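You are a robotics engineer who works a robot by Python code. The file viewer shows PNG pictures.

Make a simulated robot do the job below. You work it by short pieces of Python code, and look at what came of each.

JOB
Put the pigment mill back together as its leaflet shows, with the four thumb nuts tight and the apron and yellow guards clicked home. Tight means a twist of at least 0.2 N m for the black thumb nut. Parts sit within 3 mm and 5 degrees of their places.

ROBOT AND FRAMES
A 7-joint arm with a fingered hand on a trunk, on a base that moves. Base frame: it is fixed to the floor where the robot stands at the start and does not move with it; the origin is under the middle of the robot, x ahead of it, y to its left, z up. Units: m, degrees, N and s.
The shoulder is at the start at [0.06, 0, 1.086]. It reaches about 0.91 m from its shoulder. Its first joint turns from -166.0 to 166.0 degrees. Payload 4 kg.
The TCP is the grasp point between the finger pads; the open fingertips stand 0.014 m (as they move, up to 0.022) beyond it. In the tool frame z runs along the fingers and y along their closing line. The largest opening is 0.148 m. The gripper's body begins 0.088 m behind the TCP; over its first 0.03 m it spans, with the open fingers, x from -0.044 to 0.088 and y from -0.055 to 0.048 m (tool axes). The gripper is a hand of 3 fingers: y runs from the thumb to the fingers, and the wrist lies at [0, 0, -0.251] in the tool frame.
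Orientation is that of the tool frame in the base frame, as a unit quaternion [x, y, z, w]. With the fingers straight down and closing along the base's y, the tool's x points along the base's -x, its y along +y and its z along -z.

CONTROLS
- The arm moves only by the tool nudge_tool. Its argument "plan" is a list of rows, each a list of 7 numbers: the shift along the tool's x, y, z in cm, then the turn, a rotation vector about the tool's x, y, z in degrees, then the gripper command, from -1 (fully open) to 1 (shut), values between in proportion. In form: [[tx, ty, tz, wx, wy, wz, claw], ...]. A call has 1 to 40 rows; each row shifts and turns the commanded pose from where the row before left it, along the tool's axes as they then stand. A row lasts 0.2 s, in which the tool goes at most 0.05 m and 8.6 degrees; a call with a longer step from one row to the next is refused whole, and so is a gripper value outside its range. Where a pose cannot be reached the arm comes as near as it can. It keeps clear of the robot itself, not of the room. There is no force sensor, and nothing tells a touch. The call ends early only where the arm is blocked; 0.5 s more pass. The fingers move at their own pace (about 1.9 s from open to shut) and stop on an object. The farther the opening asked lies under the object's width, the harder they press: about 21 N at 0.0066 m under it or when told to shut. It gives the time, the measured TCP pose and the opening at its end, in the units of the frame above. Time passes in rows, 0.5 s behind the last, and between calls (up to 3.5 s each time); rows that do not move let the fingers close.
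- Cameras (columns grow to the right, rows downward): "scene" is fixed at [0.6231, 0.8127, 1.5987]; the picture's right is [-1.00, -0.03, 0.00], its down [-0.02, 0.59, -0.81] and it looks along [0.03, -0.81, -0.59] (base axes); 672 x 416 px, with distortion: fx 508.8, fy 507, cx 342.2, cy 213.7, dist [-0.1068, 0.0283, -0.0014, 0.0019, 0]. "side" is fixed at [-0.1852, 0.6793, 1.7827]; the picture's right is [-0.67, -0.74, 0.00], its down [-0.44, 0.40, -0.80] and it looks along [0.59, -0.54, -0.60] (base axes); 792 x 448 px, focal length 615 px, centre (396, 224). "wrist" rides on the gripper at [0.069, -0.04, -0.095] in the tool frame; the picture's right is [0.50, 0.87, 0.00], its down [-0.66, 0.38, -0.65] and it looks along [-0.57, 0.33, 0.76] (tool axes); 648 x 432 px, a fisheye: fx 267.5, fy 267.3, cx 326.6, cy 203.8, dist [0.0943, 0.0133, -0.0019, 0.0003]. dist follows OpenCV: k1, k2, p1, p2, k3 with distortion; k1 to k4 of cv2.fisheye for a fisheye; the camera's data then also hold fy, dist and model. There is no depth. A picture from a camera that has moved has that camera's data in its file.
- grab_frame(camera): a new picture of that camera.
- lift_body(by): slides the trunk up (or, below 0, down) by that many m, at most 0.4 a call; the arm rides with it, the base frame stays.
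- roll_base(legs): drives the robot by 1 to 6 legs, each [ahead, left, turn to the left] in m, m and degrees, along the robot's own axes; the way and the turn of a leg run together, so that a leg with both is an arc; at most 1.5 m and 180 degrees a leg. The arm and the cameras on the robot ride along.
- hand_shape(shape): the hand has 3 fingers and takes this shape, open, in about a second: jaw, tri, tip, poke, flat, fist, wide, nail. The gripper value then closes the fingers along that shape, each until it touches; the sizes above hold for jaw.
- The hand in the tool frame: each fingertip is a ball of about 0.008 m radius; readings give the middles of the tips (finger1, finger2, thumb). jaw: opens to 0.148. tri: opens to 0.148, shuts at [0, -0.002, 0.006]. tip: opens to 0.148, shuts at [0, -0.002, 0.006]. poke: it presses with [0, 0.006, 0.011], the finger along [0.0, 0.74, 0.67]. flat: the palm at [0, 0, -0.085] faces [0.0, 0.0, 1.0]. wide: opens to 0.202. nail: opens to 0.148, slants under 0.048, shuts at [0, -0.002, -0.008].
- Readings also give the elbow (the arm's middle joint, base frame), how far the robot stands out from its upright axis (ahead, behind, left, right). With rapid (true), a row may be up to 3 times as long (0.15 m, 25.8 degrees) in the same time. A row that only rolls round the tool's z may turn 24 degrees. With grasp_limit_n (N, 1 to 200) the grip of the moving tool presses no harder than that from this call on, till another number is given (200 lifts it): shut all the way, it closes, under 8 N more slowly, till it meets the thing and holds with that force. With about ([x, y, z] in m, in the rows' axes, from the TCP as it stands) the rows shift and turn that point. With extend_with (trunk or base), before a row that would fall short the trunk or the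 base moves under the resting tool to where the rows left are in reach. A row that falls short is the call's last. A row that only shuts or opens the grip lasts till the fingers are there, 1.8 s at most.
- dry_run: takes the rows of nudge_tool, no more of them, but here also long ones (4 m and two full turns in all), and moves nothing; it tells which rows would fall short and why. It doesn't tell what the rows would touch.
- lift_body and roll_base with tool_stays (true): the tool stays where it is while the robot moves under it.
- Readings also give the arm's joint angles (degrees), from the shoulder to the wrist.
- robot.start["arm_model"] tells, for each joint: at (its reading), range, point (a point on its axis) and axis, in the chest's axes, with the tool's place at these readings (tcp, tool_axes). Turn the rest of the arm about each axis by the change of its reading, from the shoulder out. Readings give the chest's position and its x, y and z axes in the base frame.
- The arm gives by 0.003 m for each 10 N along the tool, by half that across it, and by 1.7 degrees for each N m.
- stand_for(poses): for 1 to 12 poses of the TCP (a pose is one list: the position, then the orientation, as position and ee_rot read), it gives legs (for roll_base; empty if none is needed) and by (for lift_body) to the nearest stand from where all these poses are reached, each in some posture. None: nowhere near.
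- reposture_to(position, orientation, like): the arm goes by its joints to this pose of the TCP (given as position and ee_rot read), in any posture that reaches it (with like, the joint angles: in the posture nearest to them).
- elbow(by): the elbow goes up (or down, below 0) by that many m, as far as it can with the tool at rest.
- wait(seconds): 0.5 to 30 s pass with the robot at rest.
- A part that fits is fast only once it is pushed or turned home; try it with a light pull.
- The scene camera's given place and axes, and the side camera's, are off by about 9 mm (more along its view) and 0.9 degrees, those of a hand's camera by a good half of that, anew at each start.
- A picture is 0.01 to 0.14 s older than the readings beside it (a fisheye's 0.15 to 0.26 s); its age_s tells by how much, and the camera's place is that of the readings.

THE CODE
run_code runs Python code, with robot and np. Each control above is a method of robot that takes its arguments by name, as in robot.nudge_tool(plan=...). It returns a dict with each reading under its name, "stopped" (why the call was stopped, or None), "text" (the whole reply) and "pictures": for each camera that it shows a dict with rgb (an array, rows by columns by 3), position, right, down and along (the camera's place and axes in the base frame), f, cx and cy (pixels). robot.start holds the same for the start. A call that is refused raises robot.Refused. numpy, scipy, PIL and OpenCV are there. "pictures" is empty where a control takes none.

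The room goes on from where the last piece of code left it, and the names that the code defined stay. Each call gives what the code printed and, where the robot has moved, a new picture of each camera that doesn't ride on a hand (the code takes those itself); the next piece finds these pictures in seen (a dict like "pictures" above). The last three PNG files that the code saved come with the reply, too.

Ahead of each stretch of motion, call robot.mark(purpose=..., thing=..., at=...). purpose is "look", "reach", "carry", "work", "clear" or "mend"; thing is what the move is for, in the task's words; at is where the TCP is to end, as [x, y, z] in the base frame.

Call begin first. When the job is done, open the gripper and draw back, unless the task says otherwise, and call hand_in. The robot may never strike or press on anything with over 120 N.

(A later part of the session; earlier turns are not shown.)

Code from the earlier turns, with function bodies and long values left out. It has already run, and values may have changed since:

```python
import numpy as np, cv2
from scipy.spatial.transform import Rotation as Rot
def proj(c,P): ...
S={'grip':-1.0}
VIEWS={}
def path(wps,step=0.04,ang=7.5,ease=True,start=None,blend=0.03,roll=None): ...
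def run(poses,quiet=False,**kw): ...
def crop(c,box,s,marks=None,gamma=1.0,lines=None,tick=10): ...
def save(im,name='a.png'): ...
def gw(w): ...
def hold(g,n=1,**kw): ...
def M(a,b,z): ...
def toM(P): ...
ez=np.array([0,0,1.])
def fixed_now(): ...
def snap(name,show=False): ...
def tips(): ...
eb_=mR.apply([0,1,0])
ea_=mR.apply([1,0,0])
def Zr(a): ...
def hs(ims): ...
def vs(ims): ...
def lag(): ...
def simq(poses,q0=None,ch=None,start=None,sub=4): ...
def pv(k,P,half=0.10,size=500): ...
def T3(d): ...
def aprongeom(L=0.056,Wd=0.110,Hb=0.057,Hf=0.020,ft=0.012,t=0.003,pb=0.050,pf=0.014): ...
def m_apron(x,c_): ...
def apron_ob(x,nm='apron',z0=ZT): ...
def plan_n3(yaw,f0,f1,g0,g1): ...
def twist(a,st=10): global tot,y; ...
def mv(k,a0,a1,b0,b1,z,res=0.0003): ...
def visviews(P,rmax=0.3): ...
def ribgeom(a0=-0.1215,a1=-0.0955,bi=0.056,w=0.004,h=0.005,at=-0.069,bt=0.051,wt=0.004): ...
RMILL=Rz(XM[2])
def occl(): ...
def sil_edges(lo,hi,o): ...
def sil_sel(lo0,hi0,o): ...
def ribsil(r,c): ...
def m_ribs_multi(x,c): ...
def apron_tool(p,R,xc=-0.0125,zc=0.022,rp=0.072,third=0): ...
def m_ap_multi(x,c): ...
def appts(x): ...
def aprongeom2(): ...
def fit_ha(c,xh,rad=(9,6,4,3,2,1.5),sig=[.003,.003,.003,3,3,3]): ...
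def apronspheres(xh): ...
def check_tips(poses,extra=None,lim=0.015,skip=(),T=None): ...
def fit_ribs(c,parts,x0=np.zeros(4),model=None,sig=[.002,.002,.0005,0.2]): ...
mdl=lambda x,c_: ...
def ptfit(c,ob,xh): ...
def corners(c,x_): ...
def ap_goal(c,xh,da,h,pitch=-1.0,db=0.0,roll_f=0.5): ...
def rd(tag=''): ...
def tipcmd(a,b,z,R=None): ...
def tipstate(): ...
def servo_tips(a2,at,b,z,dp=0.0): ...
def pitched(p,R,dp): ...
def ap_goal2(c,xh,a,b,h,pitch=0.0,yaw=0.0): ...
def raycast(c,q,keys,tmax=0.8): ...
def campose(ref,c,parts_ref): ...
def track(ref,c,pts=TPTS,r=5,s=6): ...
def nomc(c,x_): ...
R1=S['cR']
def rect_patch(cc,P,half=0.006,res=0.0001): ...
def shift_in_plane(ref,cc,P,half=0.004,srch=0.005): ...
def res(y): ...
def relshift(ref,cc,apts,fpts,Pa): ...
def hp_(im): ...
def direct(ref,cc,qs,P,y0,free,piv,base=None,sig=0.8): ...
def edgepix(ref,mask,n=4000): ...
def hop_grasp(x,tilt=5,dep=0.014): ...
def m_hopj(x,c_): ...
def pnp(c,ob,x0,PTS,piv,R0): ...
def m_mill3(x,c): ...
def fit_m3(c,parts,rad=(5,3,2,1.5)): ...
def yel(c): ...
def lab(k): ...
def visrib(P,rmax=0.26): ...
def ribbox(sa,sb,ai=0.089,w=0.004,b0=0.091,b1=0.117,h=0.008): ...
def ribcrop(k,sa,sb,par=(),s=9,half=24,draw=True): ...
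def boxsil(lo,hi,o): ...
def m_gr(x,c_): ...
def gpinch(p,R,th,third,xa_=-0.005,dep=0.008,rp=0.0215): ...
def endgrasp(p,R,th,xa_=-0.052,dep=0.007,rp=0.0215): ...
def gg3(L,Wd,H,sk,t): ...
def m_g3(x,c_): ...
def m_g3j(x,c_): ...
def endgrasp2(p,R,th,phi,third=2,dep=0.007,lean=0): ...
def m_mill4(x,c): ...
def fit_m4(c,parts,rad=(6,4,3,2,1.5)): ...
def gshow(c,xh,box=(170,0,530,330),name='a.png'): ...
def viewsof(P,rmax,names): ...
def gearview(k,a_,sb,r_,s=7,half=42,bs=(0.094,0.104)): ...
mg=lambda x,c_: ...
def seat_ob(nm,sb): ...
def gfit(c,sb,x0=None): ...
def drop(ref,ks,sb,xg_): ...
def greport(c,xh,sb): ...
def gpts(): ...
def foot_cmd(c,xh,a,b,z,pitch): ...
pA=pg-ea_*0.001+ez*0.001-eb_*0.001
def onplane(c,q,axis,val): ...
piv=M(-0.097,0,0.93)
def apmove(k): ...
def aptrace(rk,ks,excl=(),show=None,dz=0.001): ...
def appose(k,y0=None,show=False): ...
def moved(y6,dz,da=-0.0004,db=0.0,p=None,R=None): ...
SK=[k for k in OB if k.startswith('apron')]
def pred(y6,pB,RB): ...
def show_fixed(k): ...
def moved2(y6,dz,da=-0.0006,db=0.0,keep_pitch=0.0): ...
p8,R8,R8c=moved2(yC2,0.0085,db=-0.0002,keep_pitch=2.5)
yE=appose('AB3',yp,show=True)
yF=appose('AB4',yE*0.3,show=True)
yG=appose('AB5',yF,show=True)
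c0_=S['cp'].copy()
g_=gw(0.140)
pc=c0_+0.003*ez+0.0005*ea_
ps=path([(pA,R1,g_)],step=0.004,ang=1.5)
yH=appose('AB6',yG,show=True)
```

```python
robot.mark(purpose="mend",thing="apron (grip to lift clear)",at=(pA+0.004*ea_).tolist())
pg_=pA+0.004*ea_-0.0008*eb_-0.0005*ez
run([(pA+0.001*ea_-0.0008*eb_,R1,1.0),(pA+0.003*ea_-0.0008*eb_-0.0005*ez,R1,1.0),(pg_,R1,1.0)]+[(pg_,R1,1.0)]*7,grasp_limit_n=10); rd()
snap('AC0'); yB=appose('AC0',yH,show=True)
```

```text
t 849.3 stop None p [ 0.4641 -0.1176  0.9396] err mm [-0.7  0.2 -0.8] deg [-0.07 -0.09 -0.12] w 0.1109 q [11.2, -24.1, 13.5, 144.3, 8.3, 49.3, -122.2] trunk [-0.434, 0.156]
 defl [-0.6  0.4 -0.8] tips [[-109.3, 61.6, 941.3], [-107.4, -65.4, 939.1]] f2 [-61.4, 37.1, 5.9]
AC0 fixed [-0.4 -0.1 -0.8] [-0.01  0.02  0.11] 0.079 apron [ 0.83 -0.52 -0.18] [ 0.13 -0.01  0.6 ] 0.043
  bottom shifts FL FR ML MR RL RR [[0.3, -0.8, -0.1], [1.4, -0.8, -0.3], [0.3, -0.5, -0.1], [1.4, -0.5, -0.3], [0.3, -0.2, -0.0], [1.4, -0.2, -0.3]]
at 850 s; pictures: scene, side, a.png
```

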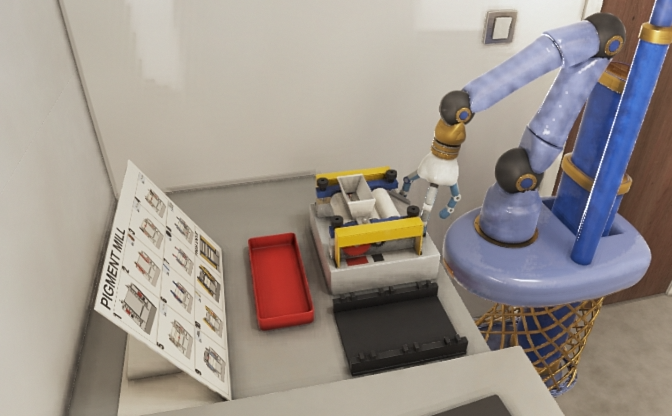

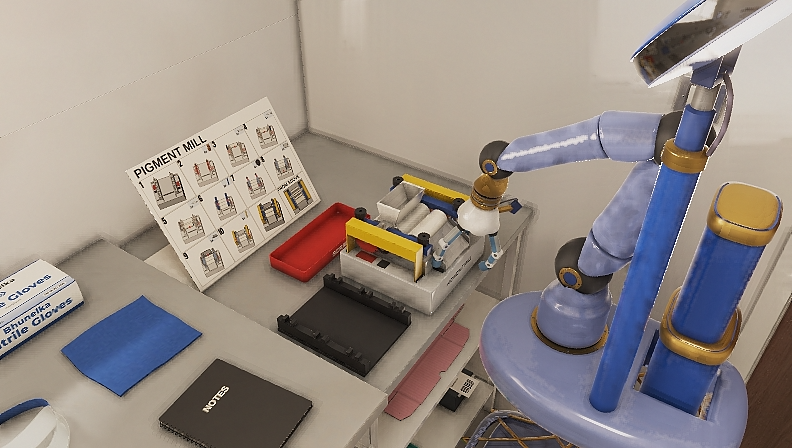

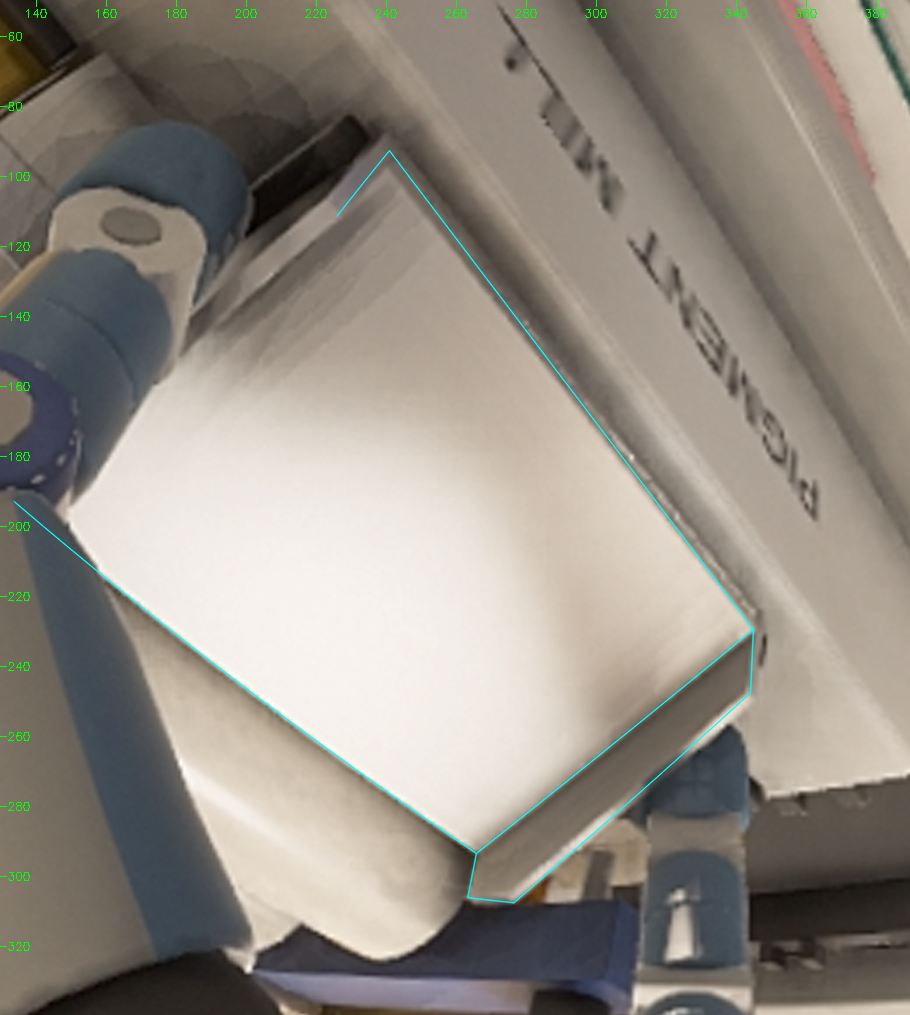

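```python
hold(1.0,2,grasp_limit_n=10); rd(); print(tips())
snap('AC1'); yB=appose('AC1',yB,show=True)
```

```text
t 852.0 stop None p [ 0.4641 -0.1177  0.9396] err mm [-0.7  0.1 -0.8] deg [-0.07 -0.09 -0.12] w 0.0882 q [11.2, -24.1, 13.5, 144.3, 8.3, 49.3, -122.2] trunk [-0.434, 0.156]
 defl [-0.6  0.3 -0.8] tips [[-109.3, 61.5, 941.3], [-107.4, -65.5, 939.1]] f2 [-61.4, 37.1, 5.9]
[[9.5, 6.7, 6.2], [-61.4, 37.1, 5.9], [0.2, -74.0, 5.7]]
AC1 fixed [-0.4 -0.2 -0.8] [-0.01  0.02  0.12] 0.077 apron [ 0.83 -0.52 -0.18] [ 0.12 -0.02  0.59] 0.044
  bottom shifts FL FR ML MR RL RR [[0.3, -0.8, -0.1], [1.4, -0.8, -0.3], [0.3, -0.5, -0.1], [1.4, -0.5, -0.3], [0.3, -0.2, -0.1], [1.4, -0.2, -0.3]]
at 852 s; pictures: scene, side, a.png
```

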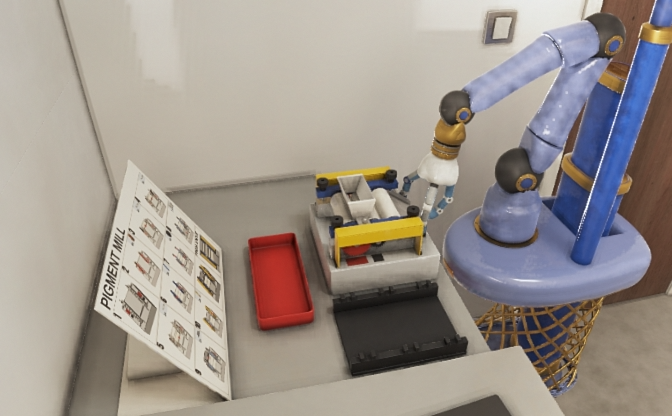

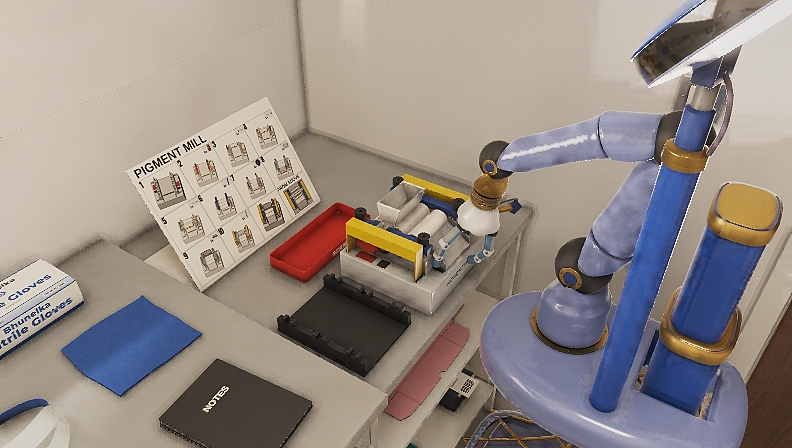

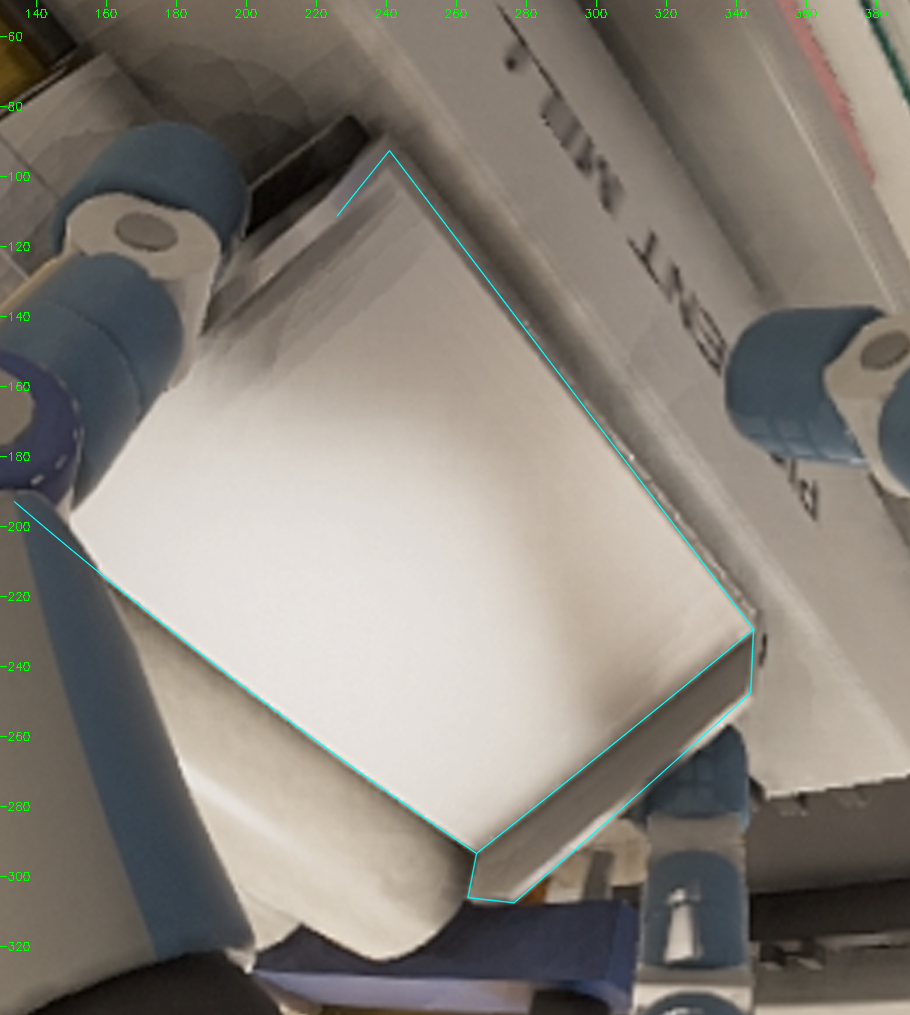

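```python
def thumbzoom(k,box=(130,65,260,185),s=5):
    cc=VIEWS[k]; T=cc['P']+cc['Rt'].apply(np.array(cc['tips'])); t=T[2]; d=t-cc['position']; d/=np.linalg.norm(d); e1=np.cross(d,ez); e1/=np.linalg.norm(e1); e2=np.cross(d,e1)
    L=[proj(cc,np.array([t+0.008*(np.cos(a)*e1+np.sin(a)*e2) for a in np.linspace(0,6.3,40)]))]
    tm=toM(t); L.append(proj(cc,np.array([t,M(tm[0],-0.0545,tm[2])])))
    L.append(proj(cc,np.array([M(a,b,0.9271) for a,b in ((-0.0965,-0.0626),(-0.1223,-0.0626),(-0.1223,-0.0551),(-0.0965,-0.0551))])))
    return vs([crop(cc,box,s,tick=20,gamma=0.6),crop(cc,box,s,tick=20,gamma=0.6,lines=L)])
c=snap('AC1b')
save(hs([thumbzoom(k) for k in ('AC0','AC1b','AB5')]),'a.png'); print(S['r']['text'])
cs,cd=fixed_now(); save(hs([crop(cs,(380,150,480,250),8,tick=20),crop(cd,(420,195,520,295),8,tick=20)]),'b.png')
```

```text
t: 852.0
position: [0.4641, -0.1177, 0.9396]
ee_rot: [-0.379, 0.921, -0.001, 0.09]
width: 0.0882
shape: jaw
fingertips: [[0.0095, 0.0067, 0.0062], [-0.0614, 0.0371, 0.0059], [0.0002, -0.074, 0.0057]]
joint angles: [11.2, -24.1, 13.5, 144.3, 8.3, 49.3, -122.2]
elbow: [0.1388, -0.2069, 1.3262]
joints allow a turn about the tool's z of: [50.0, -140.0]
trunk travel left (down, up): [-0.434, 0.156]
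robot x, y, heading: [0.1863, -0.2239, 15.8]
stands out: [0.348, 0.32, 0.321, 0.283]
chest position: [0.1844, -0.2234, 0.9996]
chest axes: [[0.9623, 0.2719, 0.0001], [-0.2719, 0.9623, -0.0001], [-0.0001, 0.0001, 1.0]]
at 852 s; pictures: a.png, b.png
```

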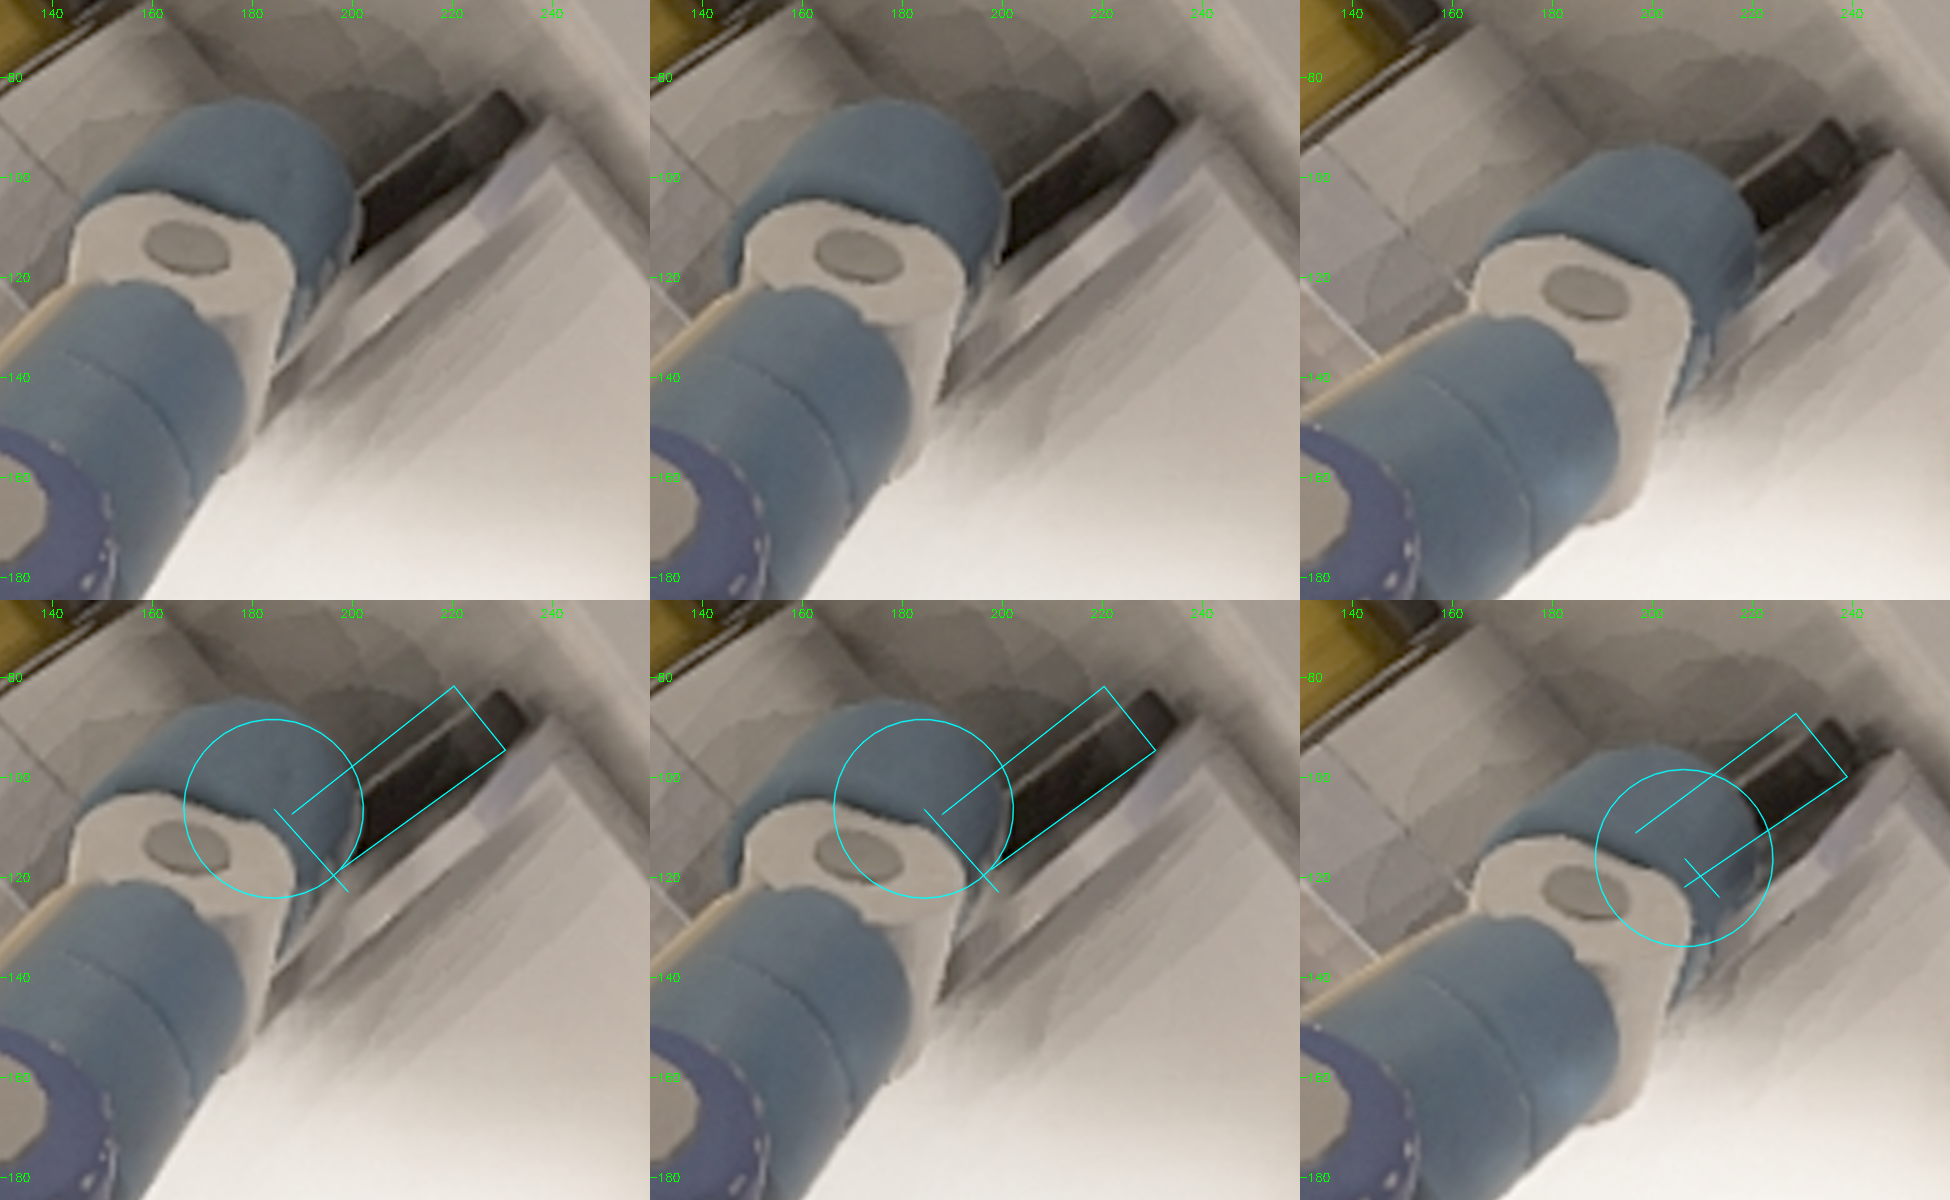

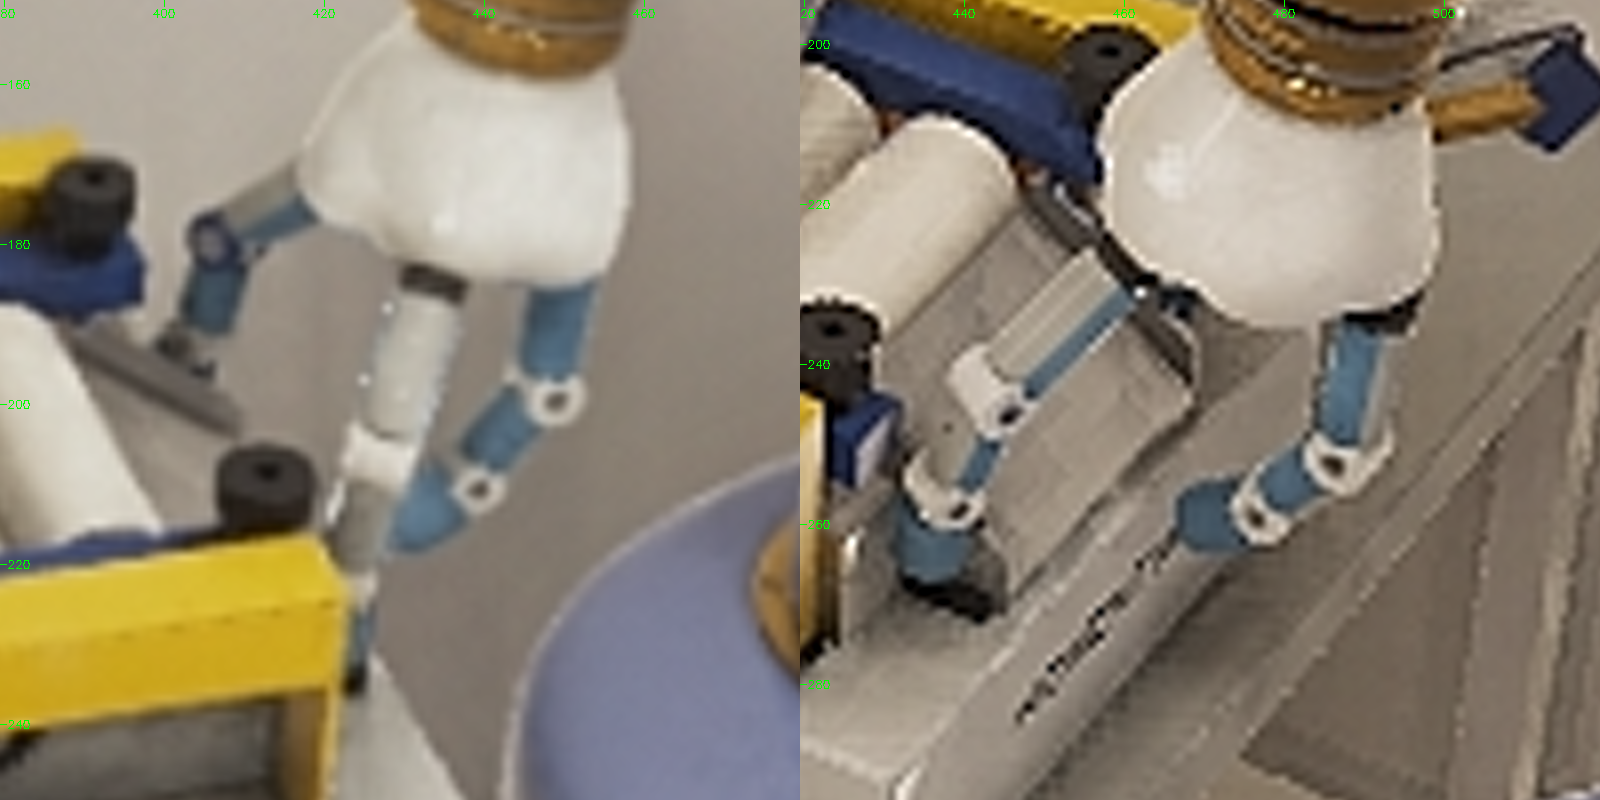

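```python
T=S['p']+S['R'].apply(np.array(S['r']['fingertips'])); Rr=Rot.from_rotvec(np.radians(-1.7)*ea_)
R2=Rr*S['cR']; p2=T[1]+Rr.apply(S['cp']-T[1])+0.0005*ez
robot.mark(purpose="mend",thing="apron (grip to lift clear)",at=p2.tolist())
ps=path([(p2,R2,1.0)],step=0.002,ang=0.9); check_tips(ps,skip=SK); Q,E,err=simq(ps); print(np.round(Q[-1]),err)
run(ps+[ps[-1]]*5,grasp_limit_n=10); rd(); print(tips())
snap('AC2'); yB=appose('AC2',yB,show=True)
```

```text
clearance mm {'base': (11.3, 0), 'cheekL': (4.8, 1), 'cheekR': (2.7, 2), 'barLs': (8.5, 2), 'barRs': (7.4, 2), 'rib0': (6.2, 0), 'rib1': (5.2, 0)}
[  12.  -24.   15.  144.    7.   49. -121.] 1.2375925197864318e-07
t 853.8 stop None p [ 0.4663 -0.1179  0.9429] err mm [ 1.5 -0.1  0.1] deg [ 0.08  0.35 -0.14] w 0.0812 q [11.6, -24.1, 15.0, 143.7, 6.8, 49.8, -120.3] trunk [-0.434, 0.156]
 defl [ 1.4 -0.5  0.1] tips [[-108.8, 61.7, 942.7], [-110.0, -58.8, 943.9]] f2 [-60.5, 38.7, 5.7]
[[-5.5, -3.4, -1.9], [-60.5, 38.7, 5.7], [0.4, -65.2, 4.8]]
AC2 fixed [ 0.2  0.4 -0.1] [0.07 0.09 0.1 ] 0.181 apron [-0.9   0.35  2.91] [-2.36 -0.78 -0.01] 0.119
  bottom shifts FL FR ML MR RL RR [[-0.7, -0.1, 0.3], [-0.8, -0.0, 4.8], [-0.8, -0.1, 0.7], [-0.8, 0.0, 5.1], [-0.8, -0.1, 1.1], [-0.8, 0.0, 5.5]]
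at 854 s; pictures: scene, side, a.png
```

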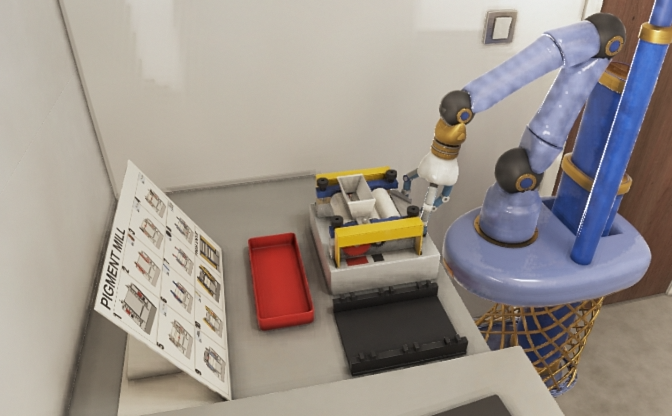

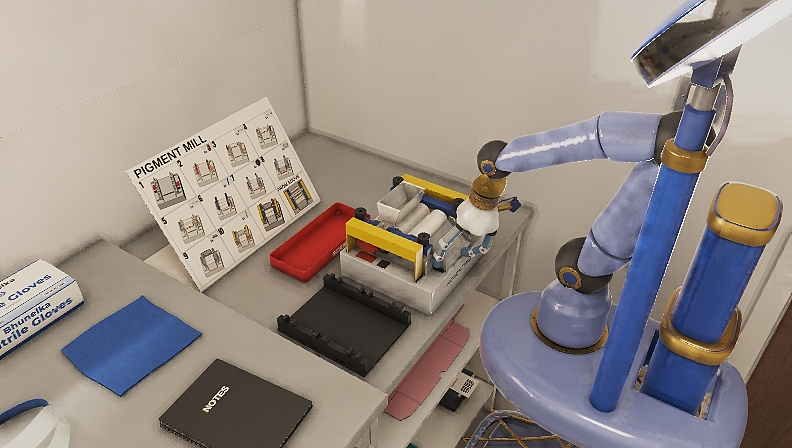

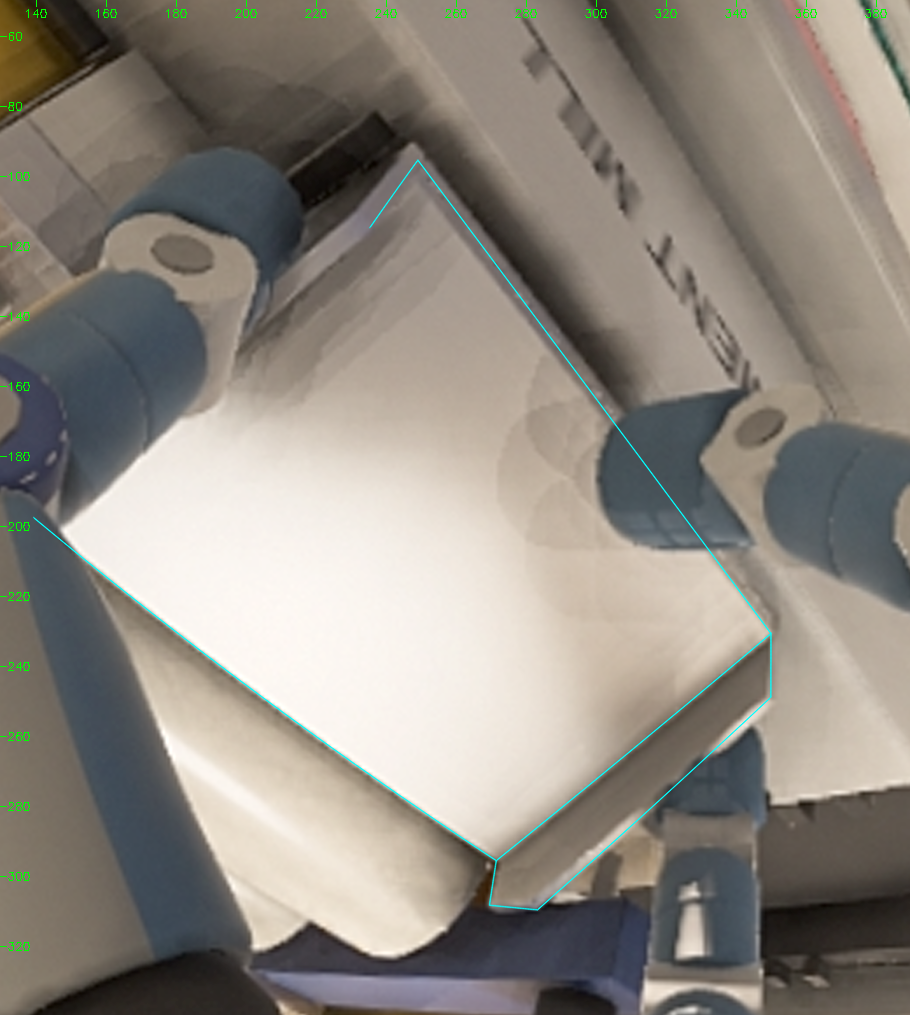

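```python
p9,R9,R9c=moved2(yB,0.0105,da=-0.0004,db=-0.0025,keep_pitch=-2.3)
ps=path([(S['cp']+0.012*ez+0.0007*ea_,S['cR'],1.0),(p9+0.018*ez,R9c,1.0)],step=0.012,blend=0.01); ps+=[ps[-1]]; ps+=path([(p9,R9c,1.0)],step=0.010,start=ps[-1])
check_tips(ps,skip=SK); Q,E,err=simq(ps+[(p9-0.015*ez,R9c,1.0)]); print(np.round(Q[-2:],1),err)
assert err<0.001
robot.mark(purpose="mend",thing="apron (lift clear and bring back over its ribs)",at=p9.tolist())
pB,RB=S['p'].copy(),S['R']
run(ps+[ps[-1]]*3,grasp_limit_n=10); rd()
snap('AC3'); yp=pred(yB,pB,RB); print('pred',np.round(RMILL.inv().apply(yp[:3]),2)); yp[3:]+=np.radians(4)*100*eb_; yp[:3]+=1.5*eb_-ez; yC=appose('AC3',yp,show=True)
```

```text
clearance mm {'cheekL': (5.0, 6), 'cheekR': (5.6, 6), 'barLs': (6.5, 3), 'barRs': (6.7, 3), 'NFR': (11.8, 3), 'NFL': (12.5, 2), 'rib0': (10.7, 0), 'rib1': (12.2, 0)}
[[  10.9  -25.6   11.1  144.3    8.8   49.4 -124.5]
 [  10.8  -24.1   11.5  146.3    9.    46.  -124.5]] 2.0742917633749218e-07
t 856.2 stop None p [ 0.467  -0.1211  0.9484] err mm [-0.4 -0.1 -0.8] deg [-0.05  0.14 -0.06] w 0.0811 q [12.0, -25.8, 12.1, 144.0, 9.4, 50.0, -124.9] trunk [-0.434, 0.156]
 defl [-0.4  0.  -0.8] tips [[-111.6, 59.5, 951.4], [-109.3, -61.1, 947.3]] f2 [-58.9, 40.9, 5.5]
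pred [-0.79 -2.47  9.83]
AC3 fixed [ 0.  -0.  -0.8] [ 0.12  0.   -0.01] 0.254 apron [-2.51 -1.17  9.44] [-0.36  2.    1.04] 0.164
  bottom shifts FL FR ML MR RL RR [[-3.8, -1.7, 10.1], [-1.8, -1.7, 10.7], [-3.8, -1.2, 9.1], [-1.9, -1.2, 9.7], [-3.8, -0.7, 8.1], [-1.9, -0.7, 8.8]]
at 856 s; pictures: scene, side, a.png
```

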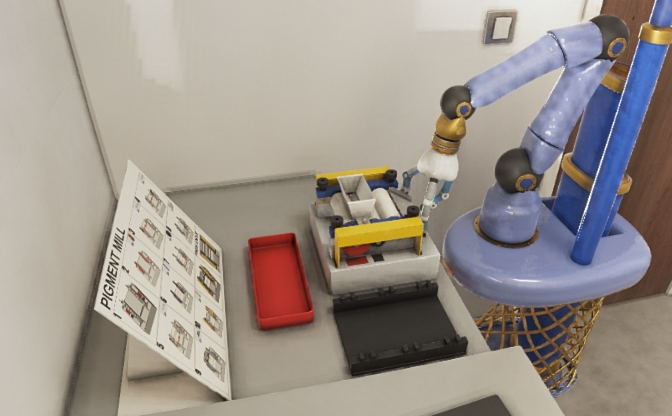

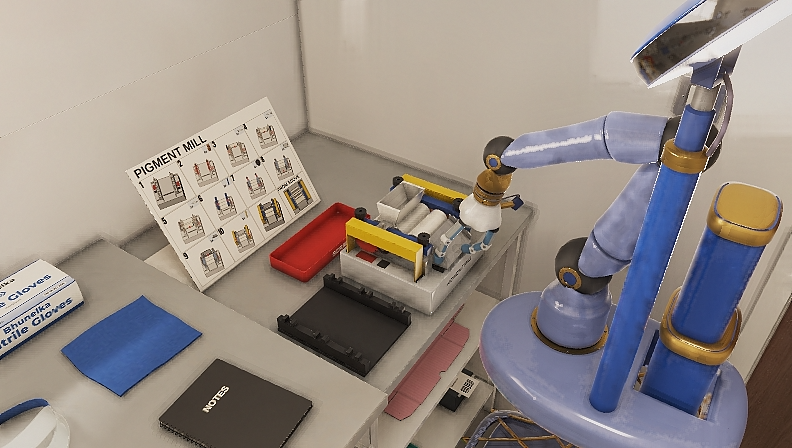

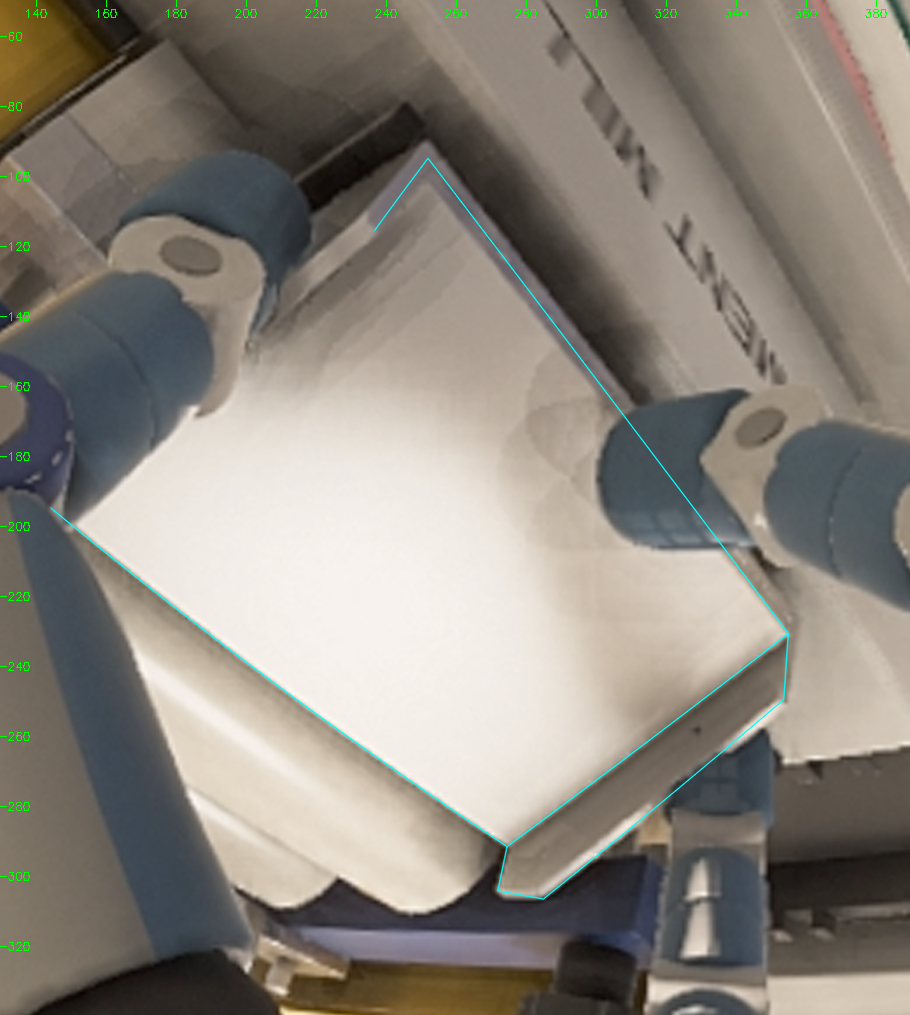

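```python
p8,R8,R8c=moved2(yC,0.0085,da=-0.0006,db=0.0,keep_pitch=2.0)
pc=p8-0.5*(S['p']-S['cp'])-0.0003*eb_
robot.mark(purpose="mend",thing="apron (line up over its ribs)",at=p8.tolist())
pB,RB=S['p'].copy(),S['R']
ps=path([(pc,R8c,1.0)],step=0.002,ang=1.0); check_tips(ps+[(pc-0.009*ez,R8c,1.0)],skip=SK); Q,E,err=simq(ps+[(pc-0.013*ez,R8c,1.0)]); print(np.round(Q[-1],1),err)
run(ps+[ps[-1]]*3,grasp_limit_n=10); rd()
snap('AC4'); yp=pred(yC,pB,RB); print('pred',np.round(RMILL.inv().apply(yp[:3]),2)); yD=appose('AC4',yp,show=True)
```

```text
clearance mm {'base': (8.0, 3), 'cheekL': (4.5, 3), 'cheekR': (4.3, 2), 'barLs': (6.9, 2), 'barRs': (8.0, 2), 'NFR': (14.2, 2), 'NFL': (14.5, 2), 'rib0': (6.2, 3), 'rib1': (1.5, 3)}
[  12.2  -24.    12.8  146.     9.9   46.  -124.1] 1.2545656710157868e-07
t 857.5 stop None p [ 0.468  -0.1181  0.9472] err mm [-0.6  0.9 -0.6] deg [-0.38  0.31  0.12] w 0.0811 q [12.2, -25.3, 12.9, 143.8, 9.3, 49.8, -123.5] trunk [-0.434, 0.156]
 defl [-0.3  1.  -0.6] tips [[-108.0, 62.6, 949.9], [-108.5, -58.9, 945.9]] f2 [-60.0, 41.3, 5.9]
pred [-0.75  0.83  8.06]
AC4 fixed [-0.2  0.4 -0.5] [0.15 0.31 0.28] 0.224 apron [-0.93  0.13  8.  ] [ 0.03  1.93 -0.8 ] 0.165
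  bottom shifts FL FR ML MR RL RR [[-0.5, 0.5, 9.0], [-2.0, 0.5, 8.9], [-0.5, 0.1, 8.0], [-2.0, 0.1, 8.0], [-0.5, -0.3, 7.1], [-2.0, -0.3, 7.1]]
at 858 s; pictures: scene, side, a.png
```

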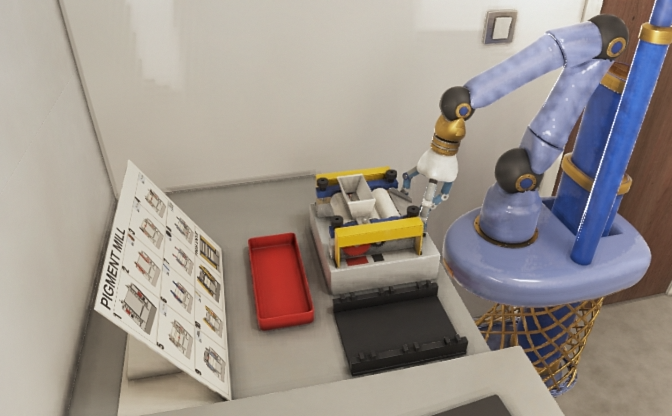

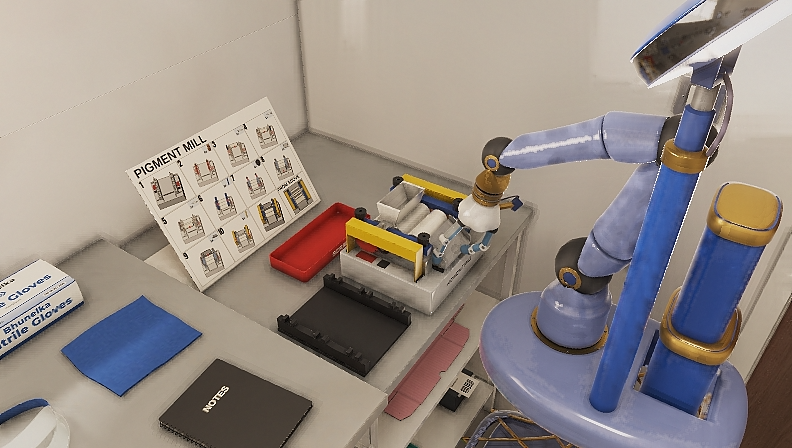

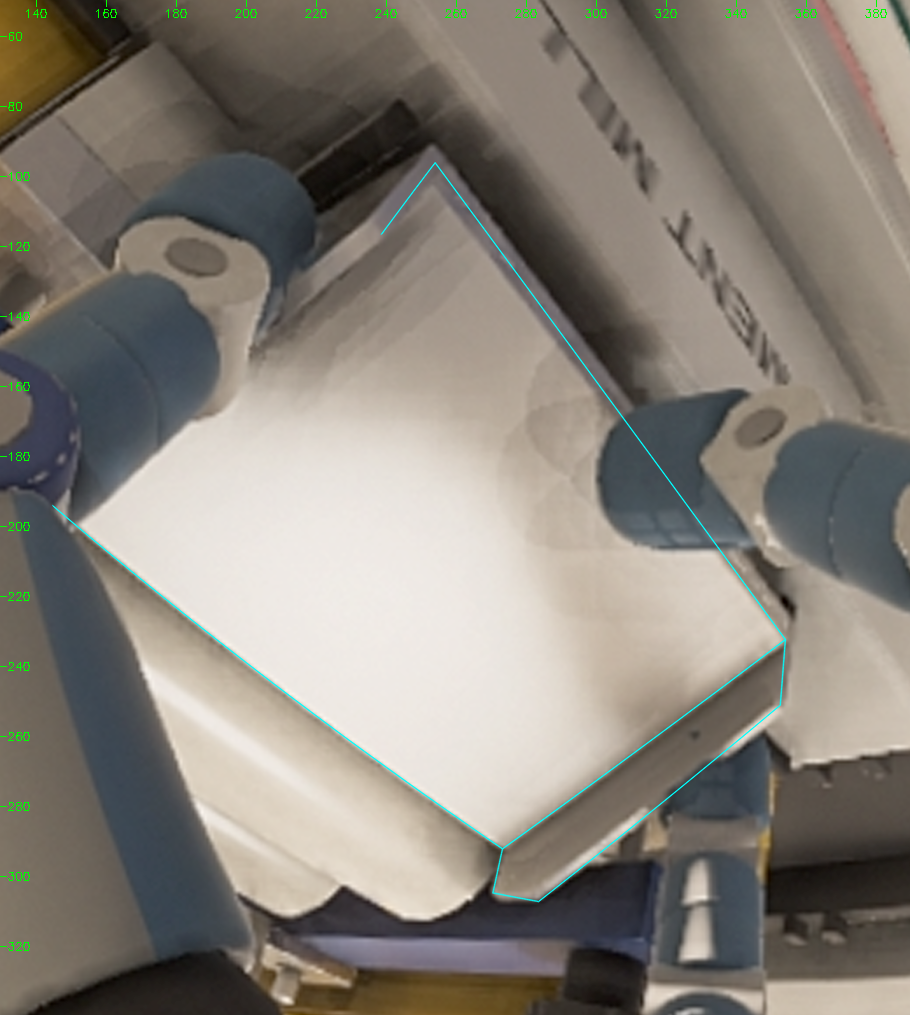

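```python
pB,RB=S['p'].copy(),S['R']; Rr=Zr(0.5); cp_=piv+Rr.apply(S['cp']-piv)-0.0006*eb_+0.0003*ea_; R8c=Rr*S['cR']
robot.mark(purpose="mend",thing="apron (lower between its ribs)",at=(S['p']-0.0055*ez).tolist())
ps=[(cp_-d*ez,R8c,1.0) for d in (0.0005,0.002,0.004,0.006,0.006,0.006,0.006)]; run(ps,grasp_limit_n=10); rd()
snap('AC5'); yp=pred(yD,pB,RB); print('pred',np.round(RMILL.inv().apply(yp[:3]),2)); yE=appose('AC5',yp,show=True)
```

```text
t 859.0 stop None p [ 0.4683 -0.1197  0.9418] err mm [-0.8  0.2 -0. ] deg [-0.08  0.3   0.27] w 0.0811 q [11.8, -24.6, 12.1, 144.6, 9.7, 48.4, -124.8] trunk [-0.434, 0.156]
 defl [-0.8  0.4 -0. ] tips [[-109.2, 60.4, 945.8], [-107.9, -60.2, 940.3]] f2 [-59.5, 40.6, 4.9]
pred [-1.08 -0.96  2.68]
AC5 fixed [-0.2  0.   0.2] [-0.03 -0.01  0.02] 0.248 apron [0.19 0.15 2.01] [ 0.55  1.31 -0.09] 0.11
  bottom shifts FL FR ML MR RL RR [[0.1, 0.3, 3.2], [-0.1, 0.3, 2.1], [0.1, 0.2, 2.5], [-0.1, 0.2, 1.5], [0.1, 0.2, 1.9], [-0.1, 0.2, 0.9]]
at 859 s; pictures: scene, side, a.png
```

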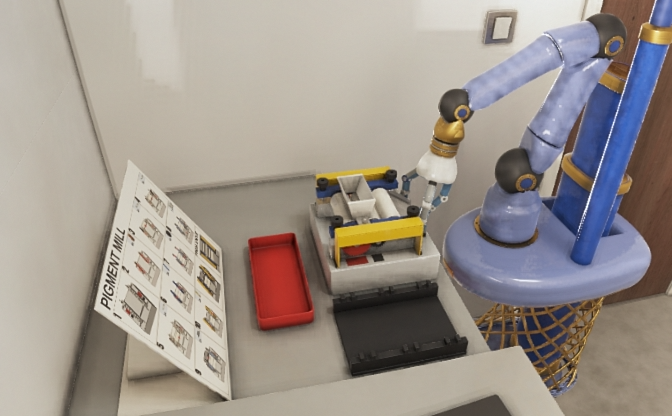

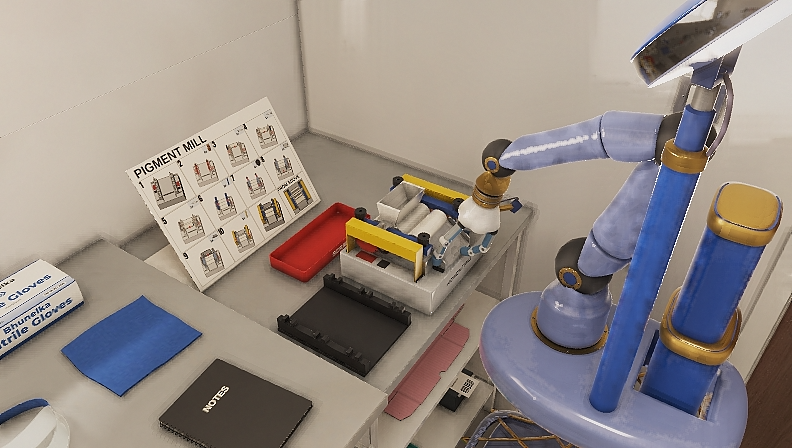

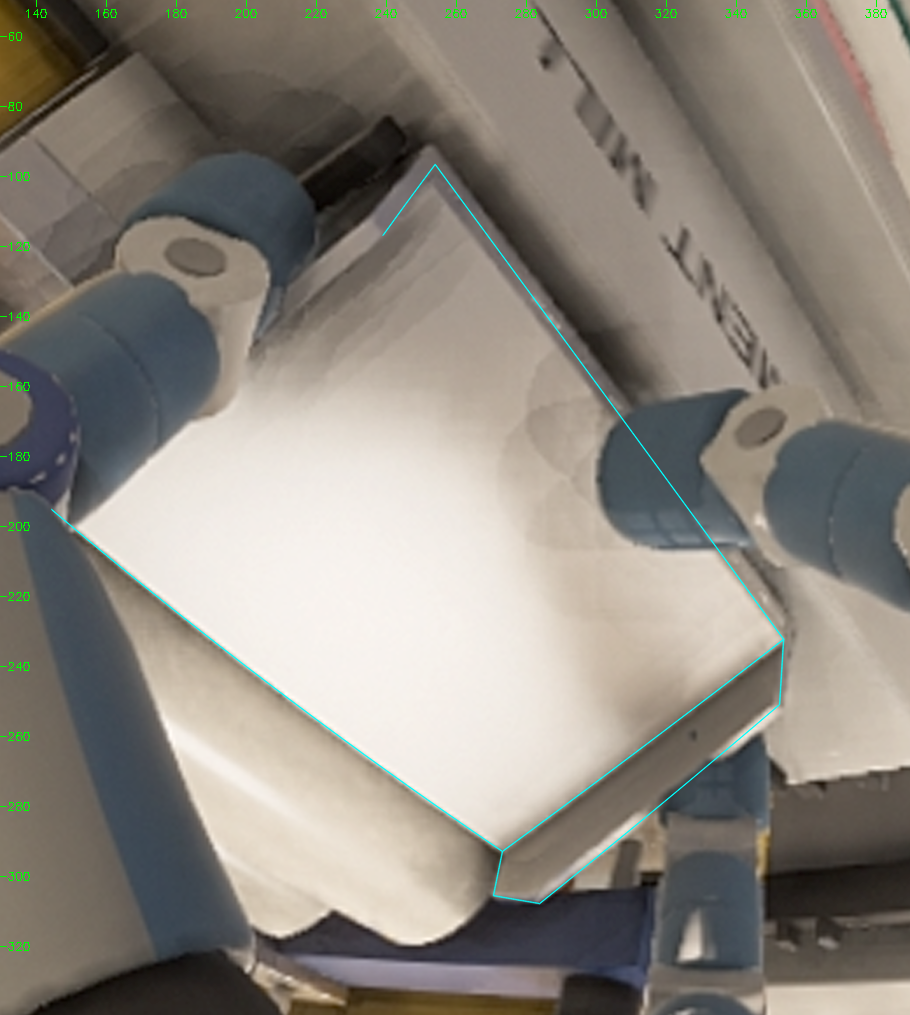

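```python
c0_=S['cp'].copy()
robot.mark(purpose="work",thing="apron (press home)",at=(S['p']-0.002*ez).tolist())
Rr=Rot.from_rotvec(np.radians(-0.3)*ea_); R8c=Rr*S['cR']
ps=[(c0_-d*ez,R8c,1.0) for d in (0.002,0.004,0.006,0.006,0.006,0.006)]; run(ps,grasp_limit_n=10); rd()
snap('AC6'); yF=appose('AC6',yE*0.3,show=True)
```

```text
t 860.3 stop None p [ 0.4679 -0.1192  0.9397] err mm [-1.2  0.7  3.9] deg [-0.31 -0.2   0.34] w 0.081 q [11.8, -24.6, 12.6, 145.2, 9.2, 47.4, -124.2] trunk [-0.434, 0.156]
 defl [-1.   1.   3.9] tips [[-108.5, 61.1, 943.5], [-108.1, -59.5, 939.1]] f2 [-60.5, 40.1, 4.8]
AC6 fixed [-0.2  0.5  0.2] [-0.06 -0.21 -0.05] 0.247 apron [ 0.26 -0.18 -0.1 ] [0.1  0.08 0.09] 0.064
  bottom shifts FL FR ML MR RL RR [[0.2, -0.2, 0.0], [0.3, -0.2, -0.2], [0.2, -0.2, 0.0], [0.3, -0.2, -0.2], [0.2, -0.1, -0.0], [0.3, -0.1, -0.2]]
at 860 s; pictures: scene, side, a.png
```

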